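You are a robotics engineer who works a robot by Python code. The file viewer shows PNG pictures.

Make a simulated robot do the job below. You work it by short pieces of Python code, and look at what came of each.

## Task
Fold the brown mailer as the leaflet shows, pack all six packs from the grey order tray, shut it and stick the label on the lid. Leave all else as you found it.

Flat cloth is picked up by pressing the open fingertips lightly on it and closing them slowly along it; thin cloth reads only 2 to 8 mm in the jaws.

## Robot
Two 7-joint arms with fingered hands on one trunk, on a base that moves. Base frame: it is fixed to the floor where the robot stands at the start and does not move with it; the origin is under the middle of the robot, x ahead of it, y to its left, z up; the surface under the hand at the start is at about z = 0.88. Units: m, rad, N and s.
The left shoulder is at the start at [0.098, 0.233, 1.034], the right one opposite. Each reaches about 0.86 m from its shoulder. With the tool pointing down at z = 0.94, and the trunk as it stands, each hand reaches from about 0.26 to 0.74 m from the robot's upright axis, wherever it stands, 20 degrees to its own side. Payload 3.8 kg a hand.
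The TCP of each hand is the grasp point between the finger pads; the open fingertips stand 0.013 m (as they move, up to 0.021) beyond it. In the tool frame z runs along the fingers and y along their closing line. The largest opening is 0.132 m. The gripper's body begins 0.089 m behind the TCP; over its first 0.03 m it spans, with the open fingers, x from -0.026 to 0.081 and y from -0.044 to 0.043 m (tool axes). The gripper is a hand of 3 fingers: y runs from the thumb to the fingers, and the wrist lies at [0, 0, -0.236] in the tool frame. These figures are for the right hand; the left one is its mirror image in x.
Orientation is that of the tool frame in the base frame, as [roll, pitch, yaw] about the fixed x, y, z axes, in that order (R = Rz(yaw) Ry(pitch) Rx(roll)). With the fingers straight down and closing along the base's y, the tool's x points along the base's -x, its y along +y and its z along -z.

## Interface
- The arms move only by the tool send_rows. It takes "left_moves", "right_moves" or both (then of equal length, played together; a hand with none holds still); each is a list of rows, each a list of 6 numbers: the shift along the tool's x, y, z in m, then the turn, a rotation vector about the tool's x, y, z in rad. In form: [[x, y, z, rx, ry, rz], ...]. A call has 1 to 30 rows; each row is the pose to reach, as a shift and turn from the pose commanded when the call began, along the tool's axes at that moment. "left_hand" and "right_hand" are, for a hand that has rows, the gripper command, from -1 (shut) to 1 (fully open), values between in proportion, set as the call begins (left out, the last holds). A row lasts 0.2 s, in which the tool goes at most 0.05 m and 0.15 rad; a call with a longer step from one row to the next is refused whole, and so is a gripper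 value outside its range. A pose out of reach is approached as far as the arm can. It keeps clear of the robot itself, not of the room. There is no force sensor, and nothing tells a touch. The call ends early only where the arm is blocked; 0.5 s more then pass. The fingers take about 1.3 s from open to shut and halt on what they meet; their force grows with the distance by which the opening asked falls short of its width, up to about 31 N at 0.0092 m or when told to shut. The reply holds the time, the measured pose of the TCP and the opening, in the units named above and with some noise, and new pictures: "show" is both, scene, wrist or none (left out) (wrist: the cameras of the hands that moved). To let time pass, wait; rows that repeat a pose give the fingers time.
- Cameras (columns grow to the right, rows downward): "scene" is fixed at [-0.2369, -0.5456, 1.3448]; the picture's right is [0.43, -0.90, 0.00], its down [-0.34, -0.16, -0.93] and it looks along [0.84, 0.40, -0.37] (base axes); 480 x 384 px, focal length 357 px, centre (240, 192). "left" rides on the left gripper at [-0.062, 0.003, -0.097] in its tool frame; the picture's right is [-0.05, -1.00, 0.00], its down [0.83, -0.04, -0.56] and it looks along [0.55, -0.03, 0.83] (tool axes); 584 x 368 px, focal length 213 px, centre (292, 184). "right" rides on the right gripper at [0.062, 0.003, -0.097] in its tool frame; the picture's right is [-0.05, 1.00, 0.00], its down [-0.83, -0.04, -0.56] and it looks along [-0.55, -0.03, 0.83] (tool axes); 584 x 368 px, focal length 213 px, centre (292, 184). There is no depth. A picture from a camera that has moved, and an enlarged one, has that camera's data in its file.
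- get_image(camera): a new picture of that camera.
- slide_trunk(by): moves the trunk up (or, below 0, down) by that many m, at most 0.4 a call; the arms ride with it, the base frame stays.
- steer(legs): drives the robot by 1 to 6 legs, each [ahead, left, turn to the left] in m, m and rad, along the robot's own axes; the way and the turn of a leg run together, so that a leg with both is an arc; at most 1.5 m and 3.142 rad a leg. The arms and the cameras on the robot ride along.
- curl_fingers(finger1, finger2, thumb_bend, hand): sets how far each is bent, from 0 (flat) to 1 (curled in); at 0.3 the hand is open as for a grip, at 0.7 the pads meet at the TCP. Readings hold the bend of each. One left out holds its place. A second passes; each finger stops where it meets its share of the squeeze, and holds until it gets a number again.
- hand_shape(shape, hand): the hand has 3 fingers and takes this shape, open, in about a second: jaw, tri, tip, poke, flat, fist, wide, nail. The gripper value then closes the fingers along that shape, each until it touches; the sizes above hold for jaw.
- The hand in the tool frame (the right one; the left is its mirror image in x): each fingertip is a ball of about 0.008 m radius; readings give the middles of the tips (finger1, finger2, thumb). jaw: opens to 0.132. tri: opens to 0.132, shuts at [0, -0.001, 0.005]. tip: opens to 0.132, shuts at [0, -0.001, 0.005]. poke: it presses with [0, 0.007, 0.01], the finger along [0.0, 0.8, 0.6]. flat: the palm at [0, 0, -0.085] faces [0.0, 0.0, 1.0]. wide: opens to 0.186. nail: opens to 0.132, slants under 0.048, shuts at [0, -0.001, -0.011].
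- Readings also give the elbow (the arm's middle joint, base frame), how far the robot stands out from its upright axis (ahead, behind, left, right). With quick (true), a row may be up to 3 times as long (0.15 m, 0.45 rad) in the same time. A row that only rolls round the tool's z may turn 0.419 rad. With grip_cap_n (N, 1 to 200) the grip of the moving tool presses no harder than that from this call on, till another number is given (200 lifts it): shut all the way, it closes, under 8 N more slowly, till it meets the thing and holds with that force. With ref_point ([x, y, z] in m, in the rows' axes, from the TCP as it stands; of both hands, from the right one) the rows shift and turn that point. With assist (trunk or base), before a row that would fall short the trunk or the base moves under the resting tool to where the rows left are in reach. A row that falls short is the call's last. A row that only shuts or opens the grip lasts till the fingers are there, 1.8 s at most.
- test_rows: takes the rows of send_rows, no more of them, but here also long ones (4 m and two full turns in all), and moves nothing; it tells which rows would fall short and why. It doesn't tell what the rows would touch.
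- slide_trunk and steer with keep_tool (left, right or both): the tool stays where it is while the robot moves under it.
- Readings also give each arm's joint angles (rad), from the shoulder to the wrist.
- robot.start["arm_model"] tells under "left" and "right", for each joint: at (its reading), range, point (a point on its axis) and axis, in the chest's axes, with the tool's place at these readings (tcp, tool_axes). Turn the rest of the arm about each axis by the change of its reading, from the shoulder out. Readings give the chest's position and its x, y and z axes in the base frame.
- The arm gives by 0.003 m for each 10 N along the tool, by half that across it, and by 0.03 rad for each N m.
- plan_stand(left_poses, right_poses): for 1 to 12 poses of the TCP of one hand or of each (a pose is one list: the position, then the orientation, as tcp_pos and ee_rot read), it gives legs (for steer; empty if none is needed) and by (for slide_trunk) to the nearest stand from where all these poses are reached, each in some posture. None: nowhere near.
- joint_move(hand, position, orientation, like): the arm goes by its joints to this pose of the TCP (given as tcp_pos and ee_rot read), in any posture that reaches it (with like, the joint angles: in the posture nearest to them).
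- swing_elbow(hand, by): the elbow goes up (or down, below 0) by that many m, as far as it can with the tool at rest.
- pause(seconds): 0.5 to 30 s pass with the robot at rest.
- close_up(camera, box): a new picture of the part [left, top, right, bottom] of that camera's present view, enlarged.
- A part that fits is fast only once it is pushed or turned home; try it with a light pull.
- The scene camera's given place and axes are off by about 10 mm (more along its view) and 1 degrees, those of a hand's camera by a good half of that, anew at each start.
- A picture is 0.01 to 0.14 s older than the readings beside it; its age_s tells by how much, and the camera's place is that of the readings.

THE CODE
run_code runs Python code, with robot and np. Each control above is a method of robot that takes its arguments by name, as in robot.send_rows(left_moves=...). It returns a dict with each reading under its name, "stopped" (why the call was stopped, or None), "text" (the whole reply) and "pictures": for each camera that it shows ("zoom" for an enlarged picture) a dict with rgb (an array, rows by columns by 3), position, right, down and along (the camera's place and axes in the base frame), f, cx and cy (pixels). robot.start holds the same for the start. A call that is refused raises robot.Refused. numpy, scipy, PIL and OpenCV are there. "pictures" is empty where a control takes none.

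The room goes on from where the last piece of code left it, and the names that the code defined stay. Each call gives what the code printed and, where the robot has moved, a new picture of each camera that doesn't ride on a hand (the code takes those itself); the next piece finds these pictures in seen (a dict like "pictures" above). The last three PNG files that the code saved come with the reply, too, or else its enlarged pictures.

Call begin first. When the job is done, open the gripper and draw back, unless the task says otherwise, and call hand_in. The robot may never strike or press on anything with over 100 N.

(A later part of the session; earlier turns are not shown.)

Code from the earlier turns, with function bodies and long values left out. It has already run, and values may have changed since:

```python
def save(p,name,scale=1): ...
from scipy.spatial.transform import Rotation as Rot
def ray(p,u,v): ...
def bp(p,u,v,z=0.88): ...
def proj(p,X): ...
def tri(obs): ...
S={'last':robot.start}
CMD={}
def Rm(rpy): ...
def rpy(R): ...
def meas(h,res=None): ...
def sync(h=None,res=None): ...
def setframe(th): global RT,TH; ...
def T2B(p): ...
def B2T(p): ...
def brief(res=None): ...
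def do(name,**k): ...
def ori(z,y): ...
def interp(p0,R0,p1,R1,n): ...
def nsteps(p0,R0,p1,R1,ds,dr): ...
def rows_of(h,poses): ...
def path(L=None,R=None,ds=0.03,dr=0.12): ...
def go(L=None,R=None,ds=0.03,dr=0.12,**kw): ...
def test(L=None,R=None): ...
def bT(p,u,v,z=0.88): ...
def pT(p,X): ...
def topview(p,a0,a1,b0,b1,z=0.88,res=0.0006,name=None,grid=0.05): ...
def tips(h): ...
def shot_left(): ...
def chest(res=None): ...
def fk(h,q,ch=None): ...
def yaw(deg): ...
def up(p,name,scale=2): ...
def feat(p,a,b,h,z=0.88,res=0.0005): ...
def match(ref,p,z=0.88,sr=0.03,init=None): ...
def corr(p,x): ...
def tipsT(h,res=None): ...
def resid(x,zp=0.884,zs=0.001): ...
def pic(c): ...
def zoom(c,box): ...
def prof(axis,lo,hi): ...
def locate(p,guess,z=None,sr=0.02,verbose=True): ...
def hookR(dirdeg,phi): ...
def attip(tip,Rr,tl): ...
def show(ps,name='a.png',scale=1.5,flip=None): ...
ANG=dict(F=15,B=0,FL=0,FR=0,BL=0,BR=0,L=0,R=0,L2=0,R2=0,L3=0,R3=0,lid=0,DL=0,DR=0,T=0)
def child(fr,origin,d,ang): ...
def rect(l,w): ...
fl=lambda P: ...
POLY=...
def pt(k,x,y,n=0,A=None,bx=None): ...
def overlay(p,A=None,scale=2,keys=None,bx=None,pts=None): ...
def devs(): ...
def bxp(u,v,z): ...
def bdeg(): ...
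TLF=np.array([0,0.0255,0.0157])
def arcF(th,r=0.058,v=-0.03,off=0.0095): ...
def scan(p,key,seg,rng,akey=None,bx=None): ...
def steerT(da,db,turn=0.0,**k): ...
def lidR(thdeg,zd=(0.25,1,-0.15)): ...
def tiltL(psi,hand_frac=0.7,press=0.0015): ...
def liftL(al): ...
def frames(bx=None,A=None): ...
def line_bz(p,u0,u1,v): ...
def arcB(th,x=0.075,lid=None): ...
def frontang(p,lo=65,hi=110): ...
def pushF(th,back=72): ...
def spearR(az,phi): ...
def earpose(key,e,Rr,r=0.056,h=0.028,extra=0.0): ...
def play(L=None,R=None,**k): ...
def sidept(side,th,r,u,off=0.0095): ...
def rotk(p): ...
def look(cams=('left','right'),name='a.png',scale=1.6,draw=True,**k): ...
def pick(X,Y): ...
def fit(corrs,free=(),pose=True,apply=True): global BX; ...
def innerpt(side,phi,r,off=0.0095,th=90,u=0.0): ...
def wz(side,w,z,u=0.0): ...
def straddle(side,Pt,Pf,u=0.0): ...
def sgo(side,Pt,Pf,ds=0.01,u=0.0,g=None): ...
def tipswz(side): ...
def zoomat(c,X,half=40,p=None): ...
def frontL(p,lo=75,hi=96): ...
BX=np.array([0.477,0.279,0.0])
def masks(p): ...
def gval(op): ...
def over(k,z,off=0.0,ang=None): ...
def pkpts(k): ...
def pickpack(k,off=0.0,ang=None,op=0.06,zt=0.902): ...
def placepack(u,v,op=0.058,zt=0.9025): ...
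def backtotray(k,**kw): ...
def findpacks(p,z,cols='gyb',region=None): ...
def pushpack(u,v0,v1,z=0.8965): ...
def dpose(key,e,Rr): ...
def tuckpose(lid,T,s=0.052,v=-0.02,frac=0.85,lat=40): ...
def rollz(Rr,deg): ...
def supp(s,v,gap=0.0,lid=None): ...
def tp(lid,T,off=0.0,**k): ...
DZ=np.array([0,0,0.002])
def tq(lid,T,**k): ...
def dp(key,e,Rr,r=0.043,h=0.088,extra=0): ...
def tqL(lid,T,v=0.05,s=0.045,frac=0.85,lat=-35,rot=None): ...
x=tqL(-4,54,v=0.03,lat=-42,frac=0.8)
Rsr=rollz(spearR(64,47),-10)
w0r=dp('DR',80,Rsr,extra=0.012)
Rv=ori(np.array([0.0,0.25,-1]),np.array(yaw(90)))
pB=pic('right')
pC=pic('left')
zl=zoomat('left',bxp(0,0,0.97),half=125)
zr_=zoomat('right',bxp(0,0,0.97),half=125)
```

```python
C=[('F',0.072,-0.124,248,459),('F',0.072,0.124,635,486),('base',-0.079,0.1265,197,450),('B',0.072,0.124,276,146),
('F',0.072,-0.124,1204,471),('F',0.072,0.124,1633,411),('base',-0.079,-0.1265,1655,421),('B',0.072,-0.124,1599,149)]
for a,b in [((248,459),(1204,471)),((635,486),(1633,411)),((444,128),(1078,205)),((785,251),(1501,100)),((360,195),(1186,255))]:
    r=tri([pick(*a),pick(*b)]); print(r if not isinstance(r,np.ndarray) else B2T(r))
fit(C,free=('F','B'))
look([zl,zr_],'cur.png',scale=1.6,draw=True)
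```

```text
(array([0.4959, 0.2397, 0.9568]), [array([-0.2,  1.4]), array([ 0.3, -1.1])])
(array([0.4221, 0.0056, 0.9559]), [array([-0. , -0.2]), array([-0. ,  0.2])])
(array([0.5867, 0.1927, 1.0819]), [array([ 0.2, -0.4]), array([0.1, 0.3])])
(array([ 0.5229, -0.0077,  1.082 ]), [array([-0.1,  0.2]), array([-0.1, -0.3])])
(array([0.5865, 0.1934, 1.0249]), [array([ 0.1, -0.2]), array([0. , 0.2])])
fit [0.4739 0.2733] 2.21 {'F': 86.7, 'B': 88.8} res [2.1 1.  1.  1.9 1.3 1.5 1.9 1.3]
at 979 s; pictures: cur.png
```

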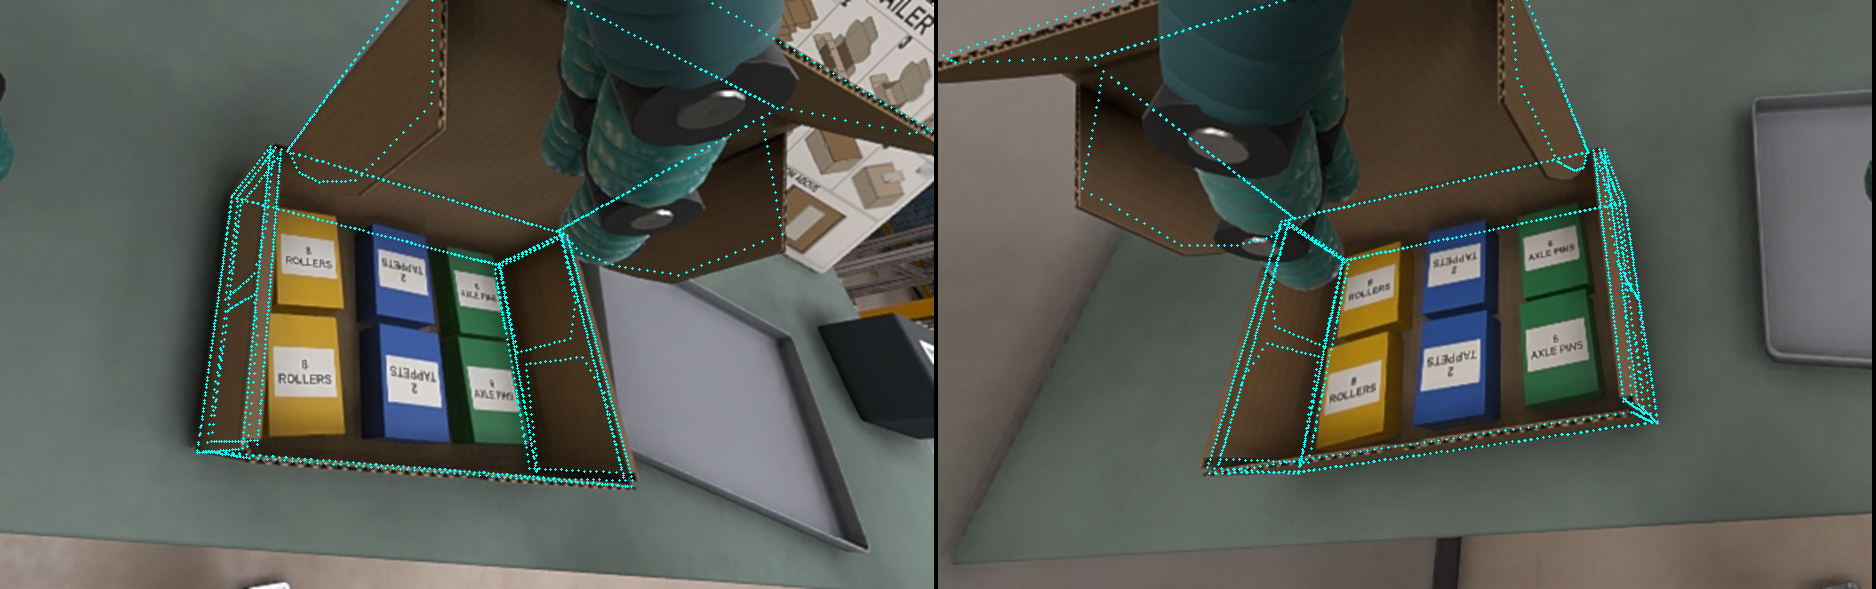

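```python
def toBox(X):
    c,s=np.cos(BX[2]),np.sin(BX[2]); d=np.array(X[:2])-BX[:2]; return np.array([c*d[0]+s*d[1],-s*d[0]+c*d[1],X[2]]).round(4)
def T3(a,b): return toBox(B2T(tri([pick(*a),pick(*b)])[0]))
print('FL',T3((248,459),(1204,471)),'FR',T3((635,486),(1633,411)))
print('DL',T3((444,128),(1078,205)),T3((360,195),(1186,255)),'DR',T3((785,251),(1501,100)),T3((675,283),(1548,176)))
print('yellow front',T3((268,435),(1317,449)),T3((344,434),(1387,437)),'yellow back',T3((279,209),(1351,252)))
print('blue front',T3((381,440),(1415,426)),T3((448,441),(1485,414)))
print('green front',T3((472,444),(1529,406)),T3((528,443),(1596,394)),'green back',T3((493,253),(1578,204)))
print(POLY['DL'],POLY['T'],POLY['lid'])
fit([('lid',0.153,0.1138,1072,74),('DL',0.064,-0.126,444,128),('DL',0.064,-0.126,1078,205),('DR',0.064,0.126,785,251),('DR',0.064,0.126,1501,100)],free=('lid','DL','DR'),pose=False)
look([zl,zr_],'cur.png',scale=1.6,draw=True)
```

```text
FL [-0.0831  0.1228  0.9568] FR [-0.0832 -0.1226  0.9559]
DL [0.0176 0.1053 1.0819] [0.0172 0.1059 1.0249] DR [ 0.017 -0.105  1.082] [ 0.0163 -0.1063  1.026 ]
yellow front [-0.0706  0.0937  0.9057] [-0.0678  0.0454  0.9034] yellow back [0.0678 0.0967 0.906 ]
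blue front [-0.0671  0.0232  0.9086] [-0.0655 -0.0245  0.9103]
green front [-0.0642 -0.0501  0.9027] [-0.0623 -0.0941  0.9073] green back [ 0.0726 -0.0931  0.9063]
[(0, -0.002), (0.025, -0.014), (0.045, -0.036), (0.064, -0.068), (0.064, -0.123), (0, -0.145)] [(0, -0.109), (0.055, -0.109), (0.067, -0.095), (0.067, 0.095), (0.055, 0.109), (0, 0.109)] [(0, -0.1138), (0.153, -0.1138), (0.153, 0.1138), (0, 0.1138)]
fit [0.4739 0.2733] 2.21 {'lid': 0.5, 'DL': 97.4, 'DR': 97.7} res [1.2 1.7 1.8 2.2 1. ]
at 979 s; pictures: cur.png
```

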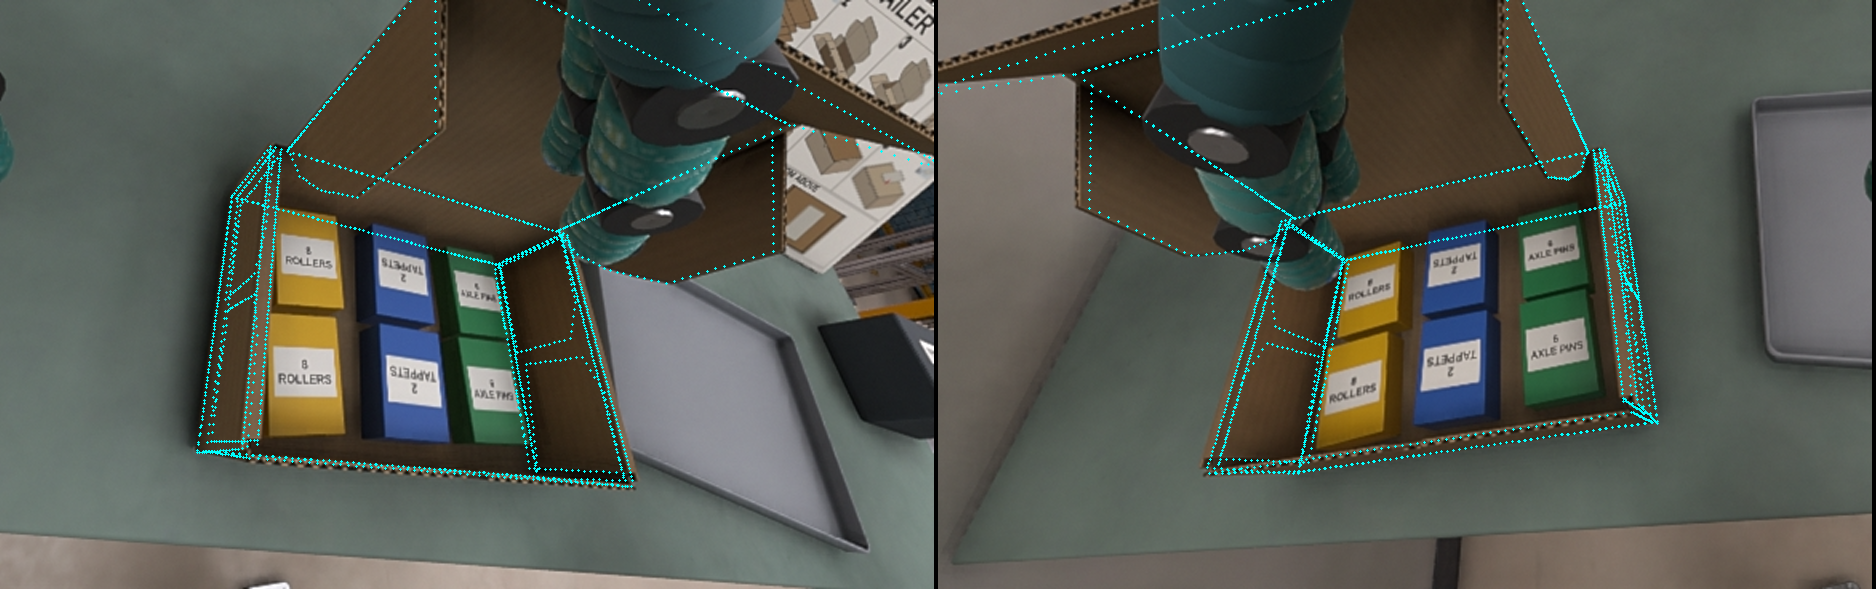

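```python
ANG['T']=51
go(R=[(np.array([0.44,0.10,1.20]),Rv)])
do('hand_shape',shape='flat',hand='right')
Rp=ori(np.array([-0.05,0.3,-1]),np.array(yaw(90+bdeg())))
TF1=np.array([0.012,0.0255,0.0157])
def lp(lid,T=51,up=0.0,v=-0.0):
    s=0.018-0.012*max(lid,0)/66
    return attip(pt('T',s,v,-0.0095-up,A={'lid':lid,'T':T})+DZ,Rp,TF1)
w=[(np.array([0.53,0.23,1.21]),Rp),lp(0.5,up=0.02),lp(0.5,up=0.003)]
print(test(R=w+[lp(l) for l in (20,40,66)]))
go(R=w); print(tipsT('right'),tips('right'))
look(['left','right'],'cur0.png',draw=True)
go(R=[lp(l) for l in (1,4,8,12,16)],ds=0.005); print(devs())
look(['left','right'],'cur.png',draw=True,A={'lid':16})
```

```text
every row is in reach
right fingertips at the last pose, as now bent (base frame): [[0.473, 0.117, 1.025], [0.496, 0.11, 1.024], [0.483, 0.107, 1.037]]
[[0.5487 0.2735 1.1259]
 [0.5719 0.2754 1.1255]
 [0.5604 0.2685 1.1381]] [[ 0.0113  0.0234  0.0158]
 [-0.012   0.0245  0.0157]
 [ 0.0003  0.0218  0.0022]]
('dL', array([-0.0001, -0.0004,  0.0005]), 'dR', array([ 0.0016, -0.0018, -0.0006]))
at 986 s; pictures: scene, cur0.png, cur.png
```

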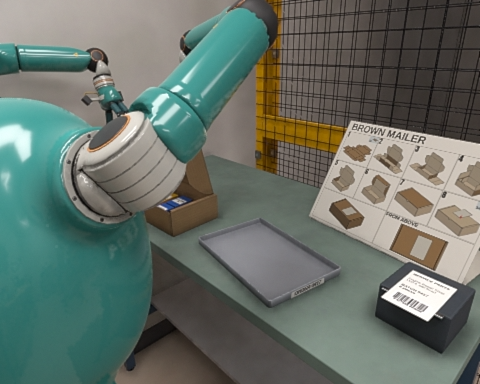

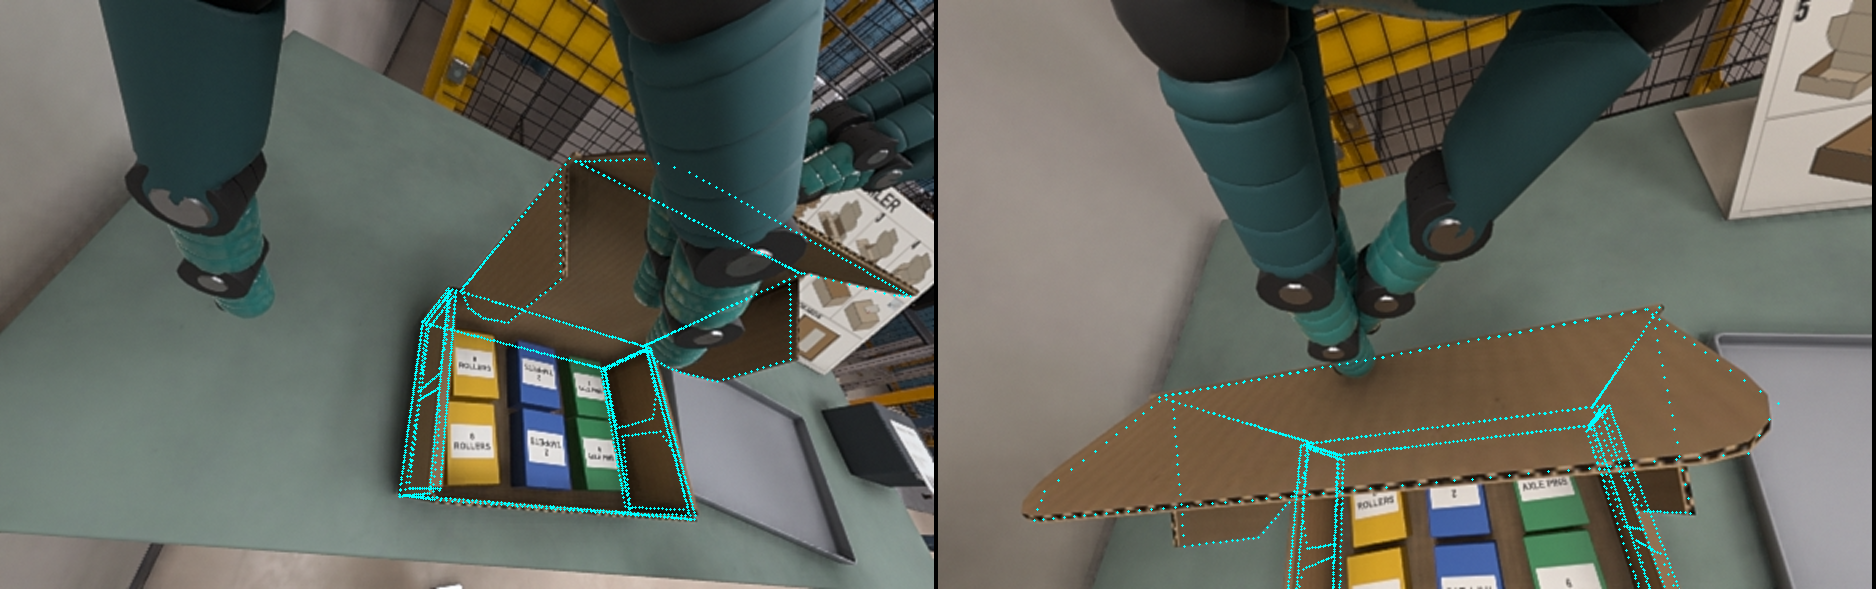

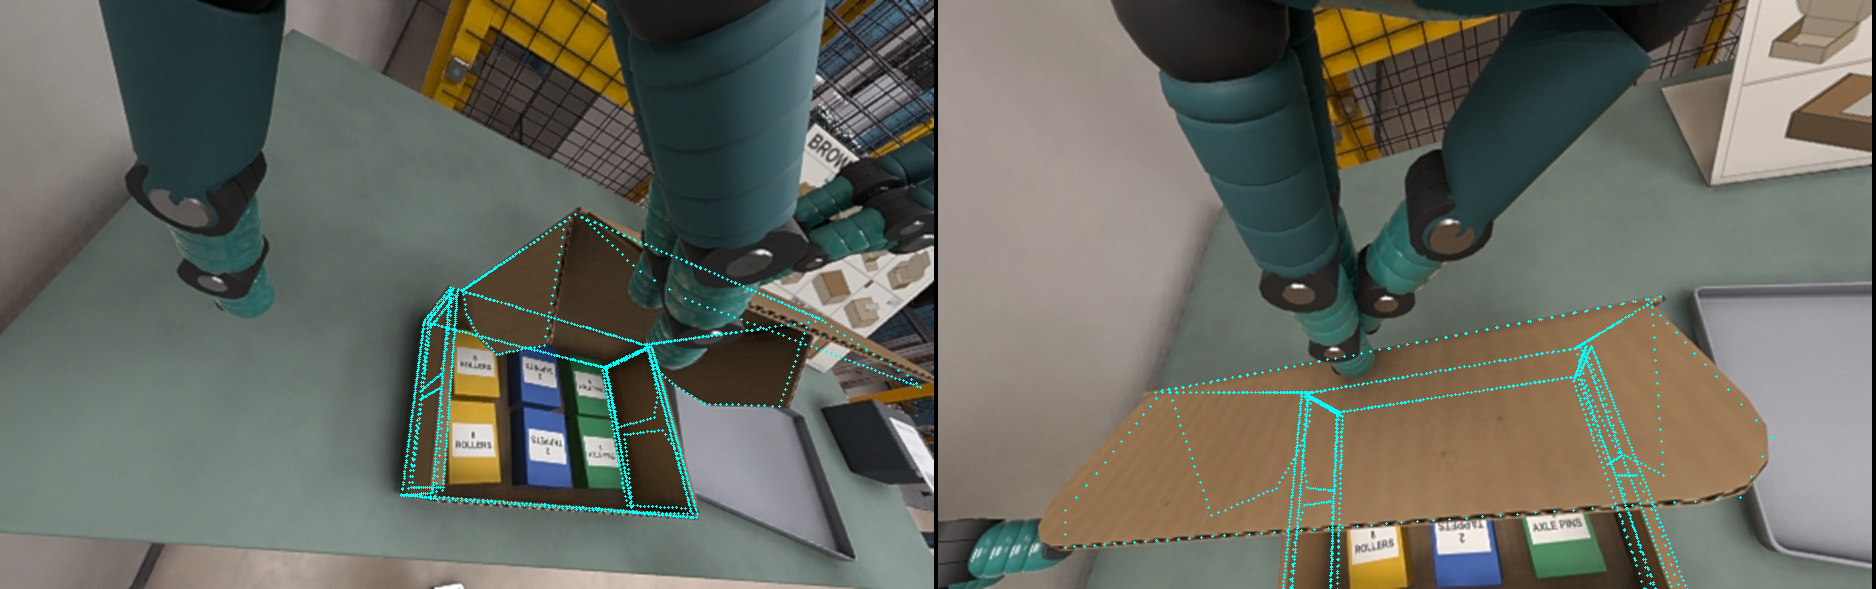

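```python
go(L=[(np.array([0.43,0.495,1.08]),spearR(-90,22))]); print(tipsT('left'))
go(R=[lp(l) for l in (20,25,30,35,40,45)],ds=0.008); print(devs())
look(['left','right'],'cur.png',draw=True,A={'lid':45})
```

```text
[[0.4196 0.4214 1.1016]
 [0.4434 0.4231 1.104 ]
 [0.4263 0.5617 1.0474]]
('dL', array([-0.0016, -0.0013,  0.0001]), 'dR', array([-0.0003, -0.0003,  0.0004]))
at 990 s; pictures: scene, cur.png
```

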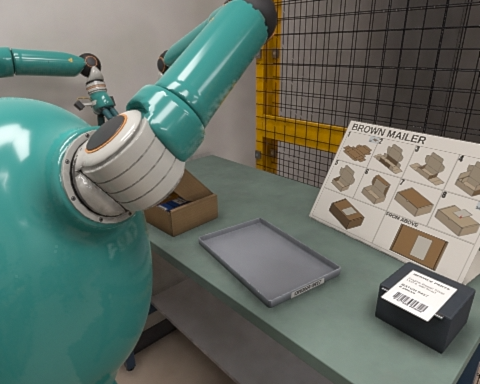

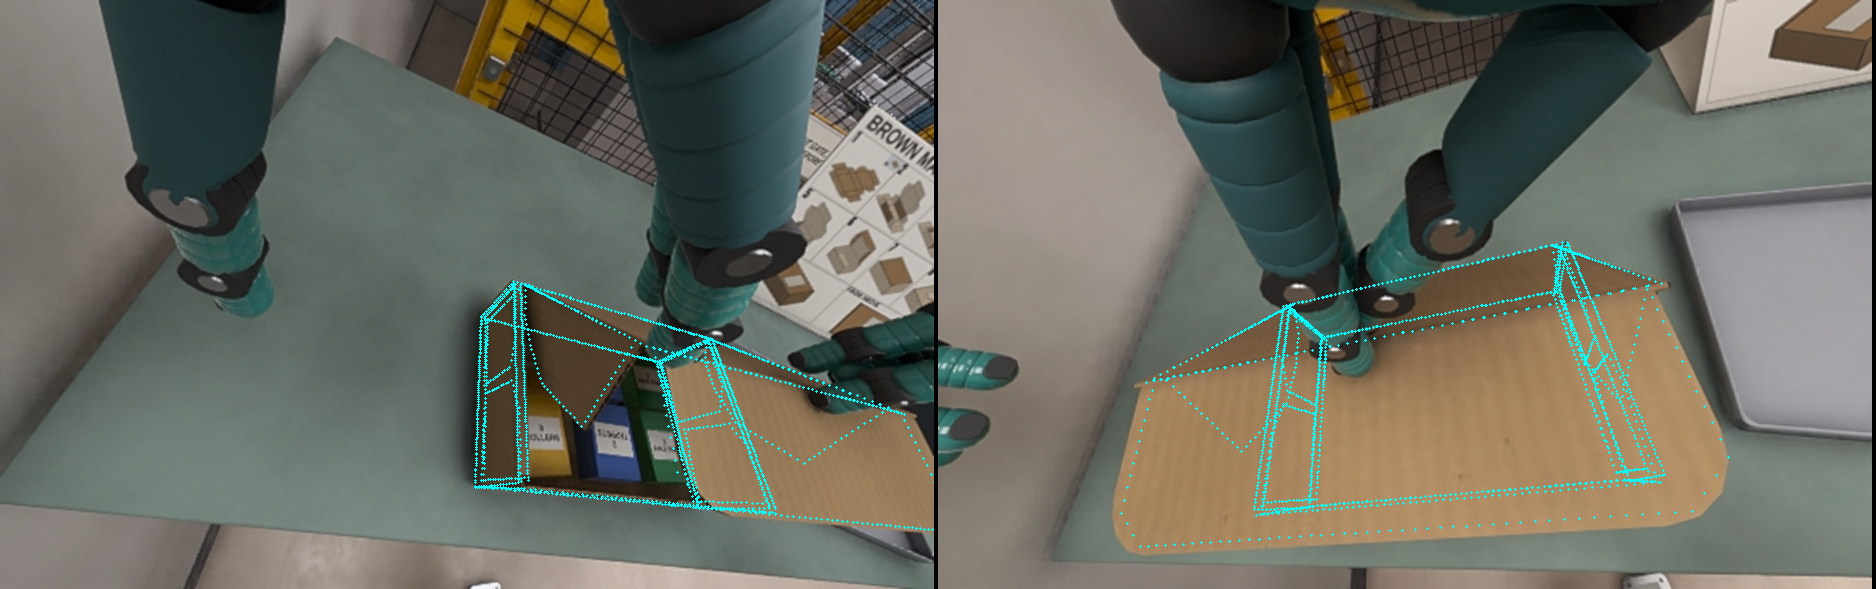

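```python
go(R=[lp(l) for l in (50,55,60,65,70,74)],ds=0.008); print(devs())
look(['left','right'],'cur0.png',draw=True,A={'lid':74})
go(R=[lp(l) for l in (68,60,52,44,36,30)]+[lp(30,up=0.025)],ds=0.012); print(devs())
look(['left','right'],'cur.png',draw=True,A={'lid':40})
```

```text
('dL', array([-0.0016, -0.0012,  0.0003]), 'dR', array([-0.0036, -0.0008, -0.0012]))
('dL', array([-0.0011, -0.0011, -0.0001]), 'dR', array([ 0.0011,  0.0007, -0.0012]))
at 996 s; pictures: scene, cur0.png, cur.png
```

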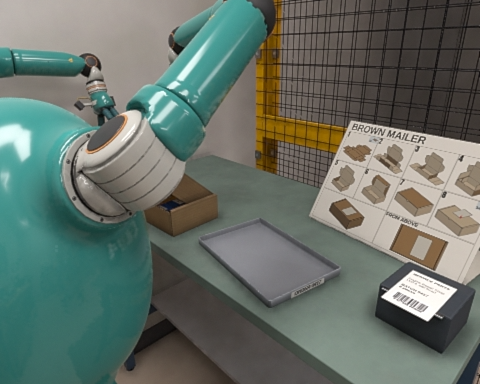

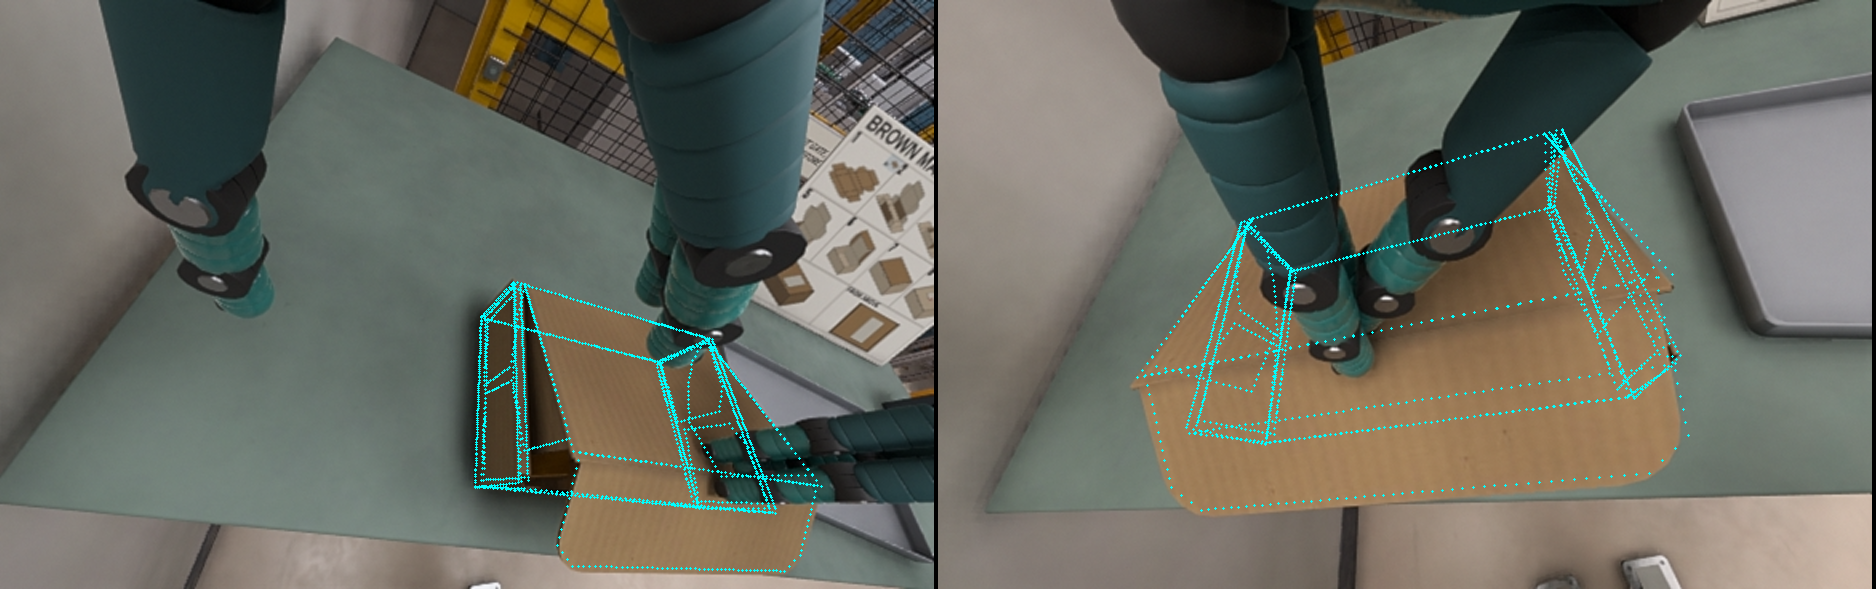

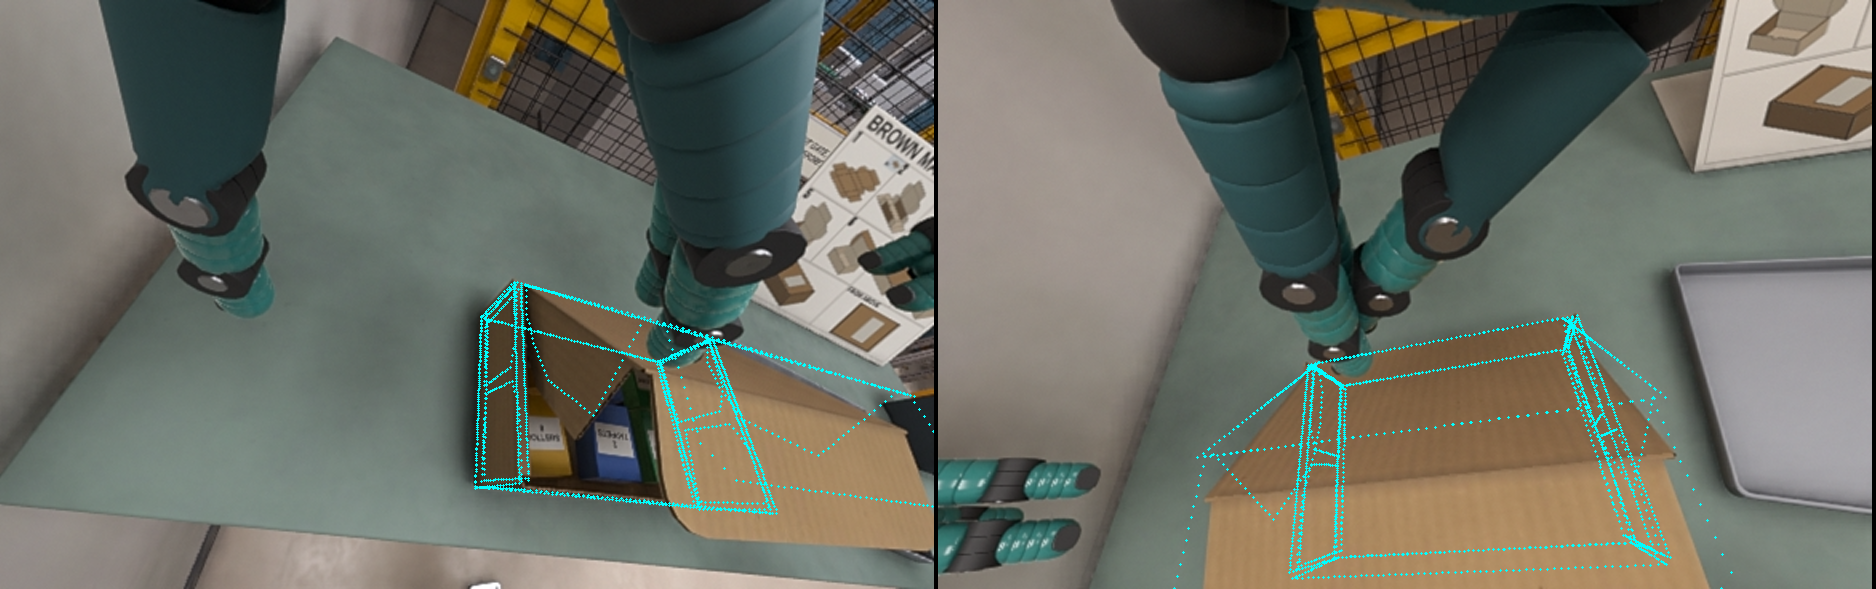

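```python
fit([('lid',0.153,0.1138,1206,498),('lid',0.153,-0.1138,1674,454),('lid',0.153,-0.1138,906,432),('T',0.067,0.095,697,537)],free=('lid','T'),pose=False)
D=0.066
def strad(lid,T,s=0.041,lat=25,v=0.0,thumb_off=0.0,fing_off=0.0,D=D,info=False):
    A={'lid':lid,'T':T}; ax=np.array(yaw(90+bdeg())); la=np.radians(lat)
    Th=pt('T',s,v,-0.0095-thumb_off,A=A)+DZ
    o,e1,e2,n=frames(A=A)['lid']
    def geo(r):
        F=pt('lid',r,v,-0.0095-fing_off,A=A)+DZ
        y=(F-Th)/np.linalg.norm(F-Th)
        for _ in range(3):
            z0=np.cross(ax,y); z0*=-np.sign(z0[2]); Fm=F-z0*0.012*np.sin(la)
            y=(Fm-Th)/np.linalg.norm(Fm-Th)
        return Fm,y,z0
    rs=np.linspace(0.155,0.06,400); k=np.argmin([abs(np.linalg.norm(geo(r)[0]-Th)-D) for r in rs]); Fm,y,z0=geo(rs[k])
    Rr=ori(z0*np.cos(la)+ax*np.sin(la),y)
    if info: print(lid,T,'r from crease %.3f'%(0.153-rs[k]),'y',y.round(2),'tipdist',np.linalg.norm((pt('T',0.067,0,A=A)-pt('lid',0,0,A=A))).round(4),'tip',toBox(pt('T',0.067,0,A=A)))
    return attip((Fm+Th)/2,Rr,[0,0,0.0045])
PS=[(50,51),(52,62),(54,74),(56,86),(58,96),(60,101),(63,101),(66,101),(69,100)]
for l,T in PS: x=strad(l,T,info=True)
for lat in (20,30,40): print(lat,test(R=[strad(l,T,lat=lat) for l,T in PS[::2]]).split('\n')[0][:200])
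for zz,yy in [((-0.25,-0.55,-0.8),(-0.5,-0.8,0)),((-0.15,-0.6,-0.78),(0,-1,0)),((-0.1,-0.45,-0.88),(0,-1,0))]:
    Rb=ori(np.array(zz),np.array(yy)); xb=attip(bxp(0.1,0.02,0.925),Rb,TLF)
    print(zz,test(L=[(np.array([0.56,0.45,1.03]),Rb),xb]).split('\n')[0][:200], np.linalg.norm(T2B(xb[0])-0.236*Rb[:,2]-fk('left',S['last']['left_joint angles'])[2][1]))
```

```text
fit [0.4739 0.2733] 2.21 {'lid': 50.0, 'T': 45.3} res [5.2 1.2 7.1 1.1]
50 51 r from crease 0.023 y [ 1.    0.04 -0.08] tipdist 0.202 tip [-0.1007  0.      1.0427]
52 62 r from crease 0.024 y [1.   0.04 0.07] tipdist 0.1937 tip [-0.0999  0.      1.0241]
54 74 r from crease 0.027 y [0.98 0.04 0.2 ] tipdist 0.1832 tip [-0.0951 -0.      1.0057]
56 86 r from crease 0.031 y [0.95 0.04 0.31] tipdist 0.1713 tip [-0.0869  0.      0.9897]
58 96 r from crease 0.037 y [0.93 0.04 0.37] tipdist 0.1605 tip [-0.0782  0.      0.9776]
60 101 r from crease 0.040 y [0.91 0.04 0.41] tipdist 0.1549 tip [-0.0736  0.      0.9698]
63 101 r from crease 0.040 y [0.89 0.03 0.46] tipdist 0.1549 tip [-0.0742  0.      0.9617]
66 101 r from crease 0.040 y [0.86 0.03 0.51] tipdist 0.1549 tip [-0.0744  0.      0.9536]
69 100 r from crease 0.039 y [0.84 0.03 0.55] tipdist 0.156 tip [-0.0753 -0.      0.9457]
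20 every row is in reach
30 every row is in reach
40 every row is in reach
(-0.25, -0.55, -0.8) every row is in reach 0.6050030333571754
(-0.15, -0.6, -0.78) every row is in reach 0.5728602956283612
(-0.1, -0.45, -0.88) every row is in reach 0.5481439253280164
at 996 s; pictures: scene
```

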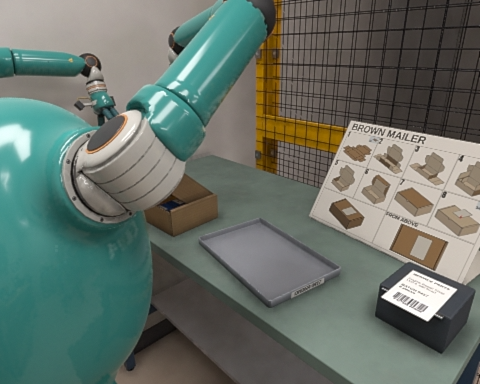

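```python
ANG['T']=48
do('hand_shape',shape='flat',hand='left')
Rb=ori(np.array([-0.17,-0.55,-0.81]),np.array(yaw(180+bdeg())))
bs=lambda gap,v=0.003,z=0.93: attip(bxp(0.0895+gap,v,z),Rb,TLF)
wl=[(np.array([0.55,0.49,1.06]),spearR(-130,20)),attip(bxp(0.115,0.12,0.99),Rb,TLF),bs(0.02,0.02,0.945),bs(0.008)]
print(test(L=wl+[bs(0)]))
go(R=[(np.array([0.47,0.22,1.16]),Rp)])
do('hand_shape',shape='jaw',hand='right')
go(L=wl); brief(); print([toBox(t) for t in tipsT('left')],tips('left'))
x0=strad(50,48); 
wr=[(x0[0]+np.array([0,0,0.05]),x0[1]),(x0[0]+np.array([0,0,0.012]),x0[1])]
print(test(R=wr),gval(D-0.017))
go(R=wr,rh=gval(D-0.017)); brief(); print(tips('right'))
look(['left','right'],'cur.png',draw=True)
```

```text
left hand would fall short: row 2 (row 2: the arm is stretched; short by 0.004 m and 0.035 rad; another posture of the arm reaches the last pose; with assist the robot looks for a place from which the rows are in reach)
left fingertips at the last pose, as now bent (base frame): [[0.627, 0.082, 0.922], [0.619, 0.064, 0.936], [0.63, 0.079, 0.941]]
note: far reach left 0.629
NOTE ['left hand out of reach, approached as far as the arm can: row 15 (row 15: the arm is stretched; short by 0.004 m and 0.035 rad)']
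dev left [0.0092 0.1202 0.0616] 0.028
resynced
l T [0.6082 0.4071 1.0003] z [-0.16 -0.54 -0.82] y [-0.99  0.04  0.17] w 0.0 elb [0.372 0.425 1.197] q [1.606, 0.614, -1.471, 0.22, -0.841, 1.857, -0.209]
r T [0.47   0.2215 1.1605] z [-0.05  0.29 -0.96] y [-0.03  0.96  0.29] w 0.1313 elb [ 0.42  -0.137  1.413] q [2.318, 0.682, -1.681, 1.574, 2.353, -1.138, -0.19]
[array([0.1125, 0.1318, 0.9851]), array([0.1112, 0.1118, 0.998 ]), array([0.1162, 0.1294, 1.0034])] [[-0.0116  0.0241  0.0157]
 [ 0.0122  0.0259  0.0161]
 [ 0.0005  0.0233  0.0013]]
every row is in reach
right fingertips at the last pose, as now bent (base frame): [[0.57, 0.099, 1.065], [0.562, 0.079, 1.054], [0.425, 0.133, 1.077]] -0.25757575757575757
l T [0.6088 0.4053 1.0007] z [-0.16 -0.54 -0.82] y [-0.99  0.04  0.17] w 0.0 elb [0.369 0.422 1.195] q [1.595, 0.606, -1.333, 0.204, -0.974, 1.874, -0.204]
r T [0.4304 0.2696 1.0723] z [-0.11  0.42 -0.9 ] y [ 0.99  0.04 -0.11] w 0.0483 elb [ 0.426 -0.107  1.393] q [2.297, 0.572, -1.845, 1.719, 2.417, -0.702, 1.4]
[[ 0.0116  0.0326  0.0049]
 [-0.0123  0.0323  0.0051]
 [-0.0005 -0.0332  0.0049]]
at 1006 s; pictures: scene, cur.png
```

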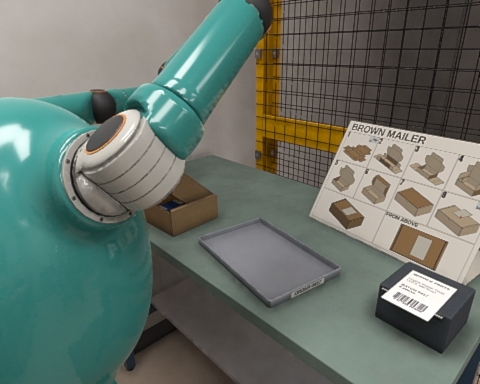

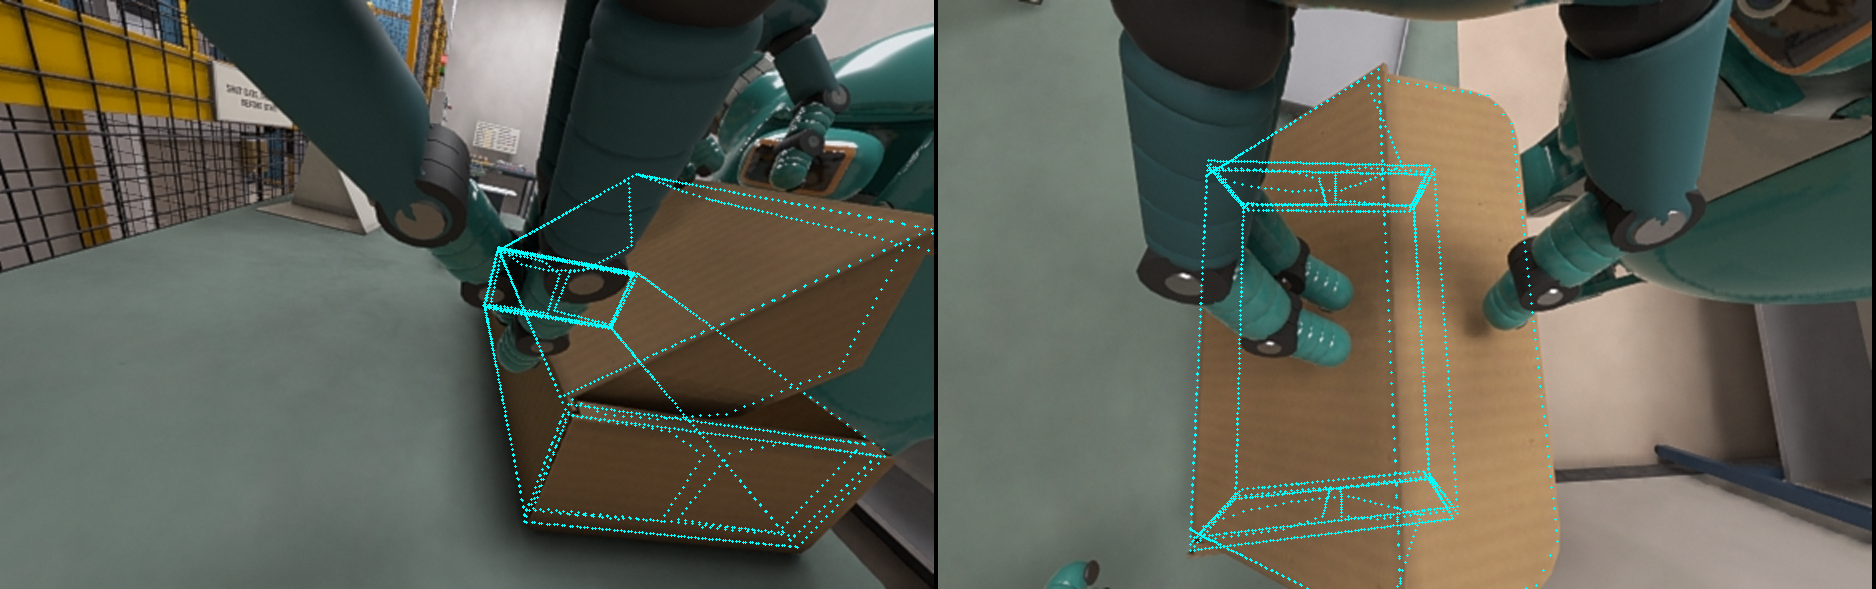

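```python
for x in [attip(bxp(0.105,0.07,0.975),Rb,TLF),bs(0.012,0.02,0.945),bs(0.005)]:
    ok=go(L=[x],ds=0.02); print(ok,B2T(S['last']['left_elbow']),S['last']['left_joint angles'][3],devs())
    if not ok or B2T(S['last']['left_elbow'])[2]<1.08: break
print([toBox(t) for t in tipsT('left')])
look(['left','right'],'cur.png',draw=True)
```

```text
note: far reach left 0.616
True [0.3474 0.4665 1.1927] 0.677 ('dL', array([ 0.0017, -0.0011,  0.0002]), 'dR', array([-0.0006,  0.0003,  0.0001]))
True [0.347  0.4629 1.1757] 0.827 ('dL', array([ 0.0006, -0.0024,  0.0006]), 'dR', array([-0.0006,  0.0003,  0.0002]))
True [0.3426 0.4687 1.1664] 0.925 ('dL', array([-0.0004, -0.0018, -0.0005]), 'dR', array([-0.0006,  0.0003,  0.0001]))
[array([0.0954, 0.0106, 0.9228]), array([ 0.0936, -0.0092,  0.9361]), array([0.099 , 0.0083, 0.9412])]
at 1010 s; pictures: scene, cur.png
```

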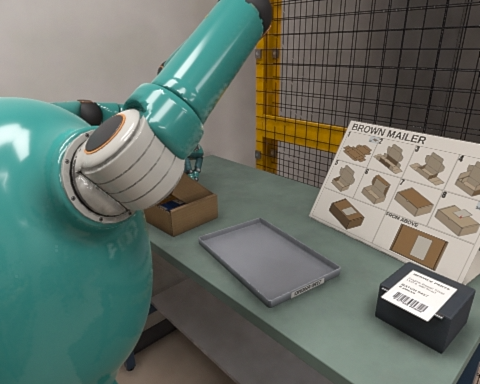

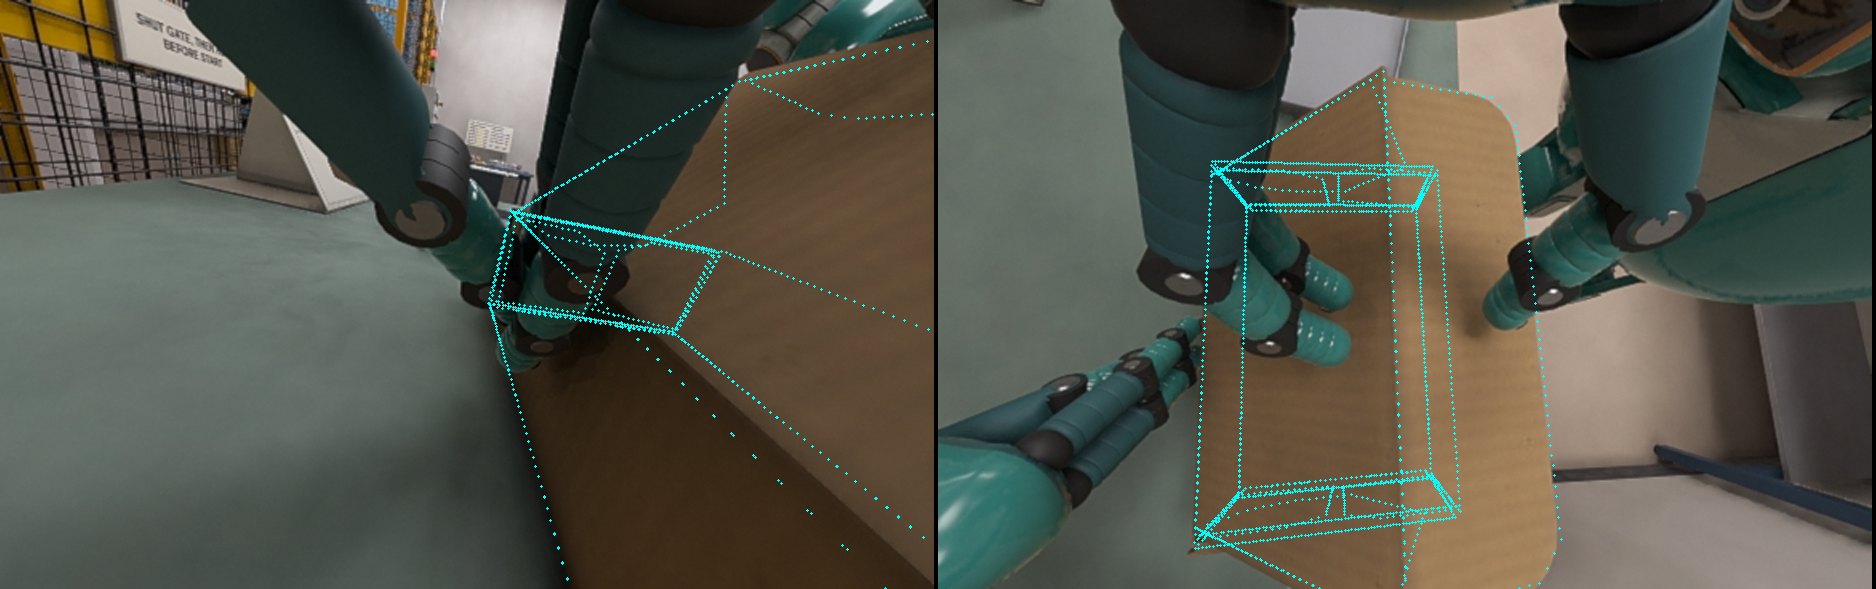

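```python
go(L=[bs(0.002)],ds=0.003)
go(R=[strad(l,T) for l,T in [(50,48),(51,55),(52,62),(53,68),(54,74),(55,80),(56,86)]],ds=0.005); print(devs(),tips('right'),S['last']['right_width'])
look(['left','right'],'cur.png',draw=True,A={'lid':56,'T':86})
```

```text
('dL', array([-0.001 , -0.0019,  0.0012]), 'dR', array([-0.0012,  0.0016,  0.0018])) [[ 0.0116  0.0326  0.0049]
 [-0.0123  0.0323  0.0051]
 [ 0.0002 -0.0352  0.0032]] 0.0494
at 1013 s; pictures: scene, cur.png
```

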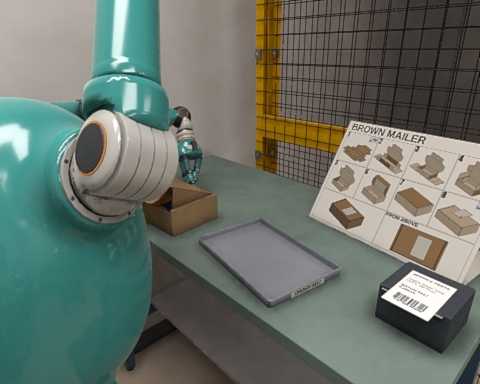

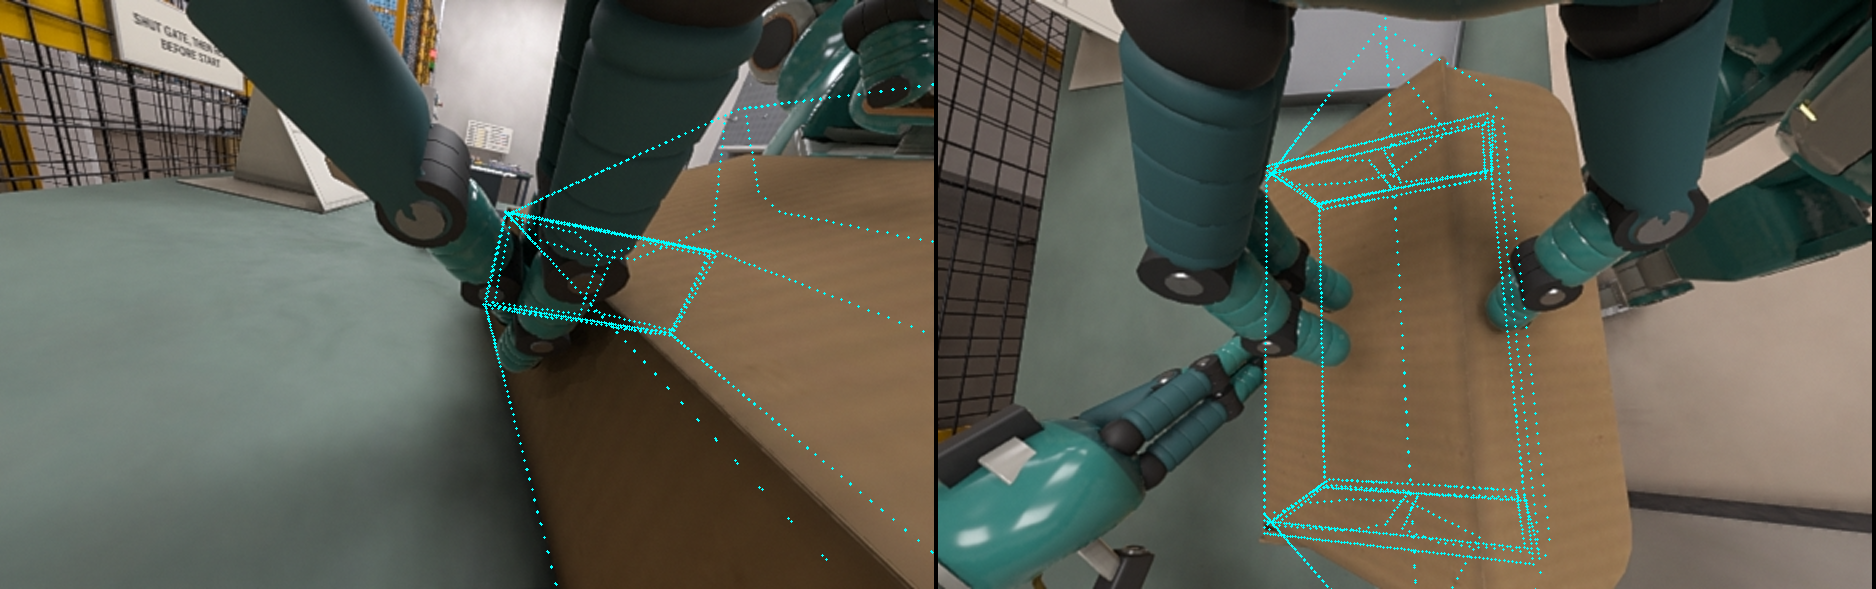

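```python
go(R=[strad(l,T) for l,T in [(54,74),(52,62),(50,48)]]+[(x0[0]+np.array([0,0,0.04]),x0[1])],ds=0.008)
do('hand_shape',shape='flat',hand='right'); brief()
def edgeR(tilt=0,lat=22):
    ax=np.array(yaw(90+bdeg())); la=np.radians(lat); Q=Rot.from_rotvec(-ax*np.radians(tilt)).as_matrix()
    return ori(Q@(ax*np.sin(la)+np.array([0,0,-np.cos(la)])),Q@np.array(yaw(bdeg())))
def edge(lid,T,gap=0.0,below=0.014,tilt=0,v=0.0):
    Rr=edgeR(tilt); E=pt('T',0.068,v,A={'lid':lid,'T':T})+DZ
    return attip(E,Rr,np.array([0,0.0255+0.008+0.3*below+gap,0.0157-below]))
es=[edge(50,48,gap=0.012),edge(50,52),edge(48,70),edge(46,90),edge(44,106)]
for e in es: print(toBox(e[0]))
print(test(R=[(es[0][0]+np.array([0,0,0.05]),es[0][1])]+es))
look(['left','right'],'cur.png',draw=True)
```

```text
l T [0.5922 0.2851 0.9397] z [-0.17 -0.56 -0.81] y [-0.98  0.07  0.16] w 0.0 elb [0.343 0.471 1.165] q [1.445, 0.738, -1.292, 0.944, -0.96, 1.477, 0.199]
r T [0.43   0.2691 1.1002] z [-0.11  0.42 -0.9 ] y [ 0.99  0.04 -0.11] w 0.0 elb [ 0.423 -0.116  1.401] q [2.295, 0.604, -1.782, 1.698, 2.405, -0.78, 1.421]
[-0.1519 -0.0006  1.0497]
[-0.1392 -0.0006  1.045 ]
[-0.1295 -0.0006  1.031 ]
[-0.1133 -0.0006  1.0176]
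[-0.0965 -0.0006  1.0111]
every row is in reach
right fingertips at the last pose, as now bent (base frame): [[0.474, 0.135, 1.0], [0.465, 0.114, 0.991], [0.466, 0.12, 1.009]]
at 1017 s; pictures: scene, cur.png
```

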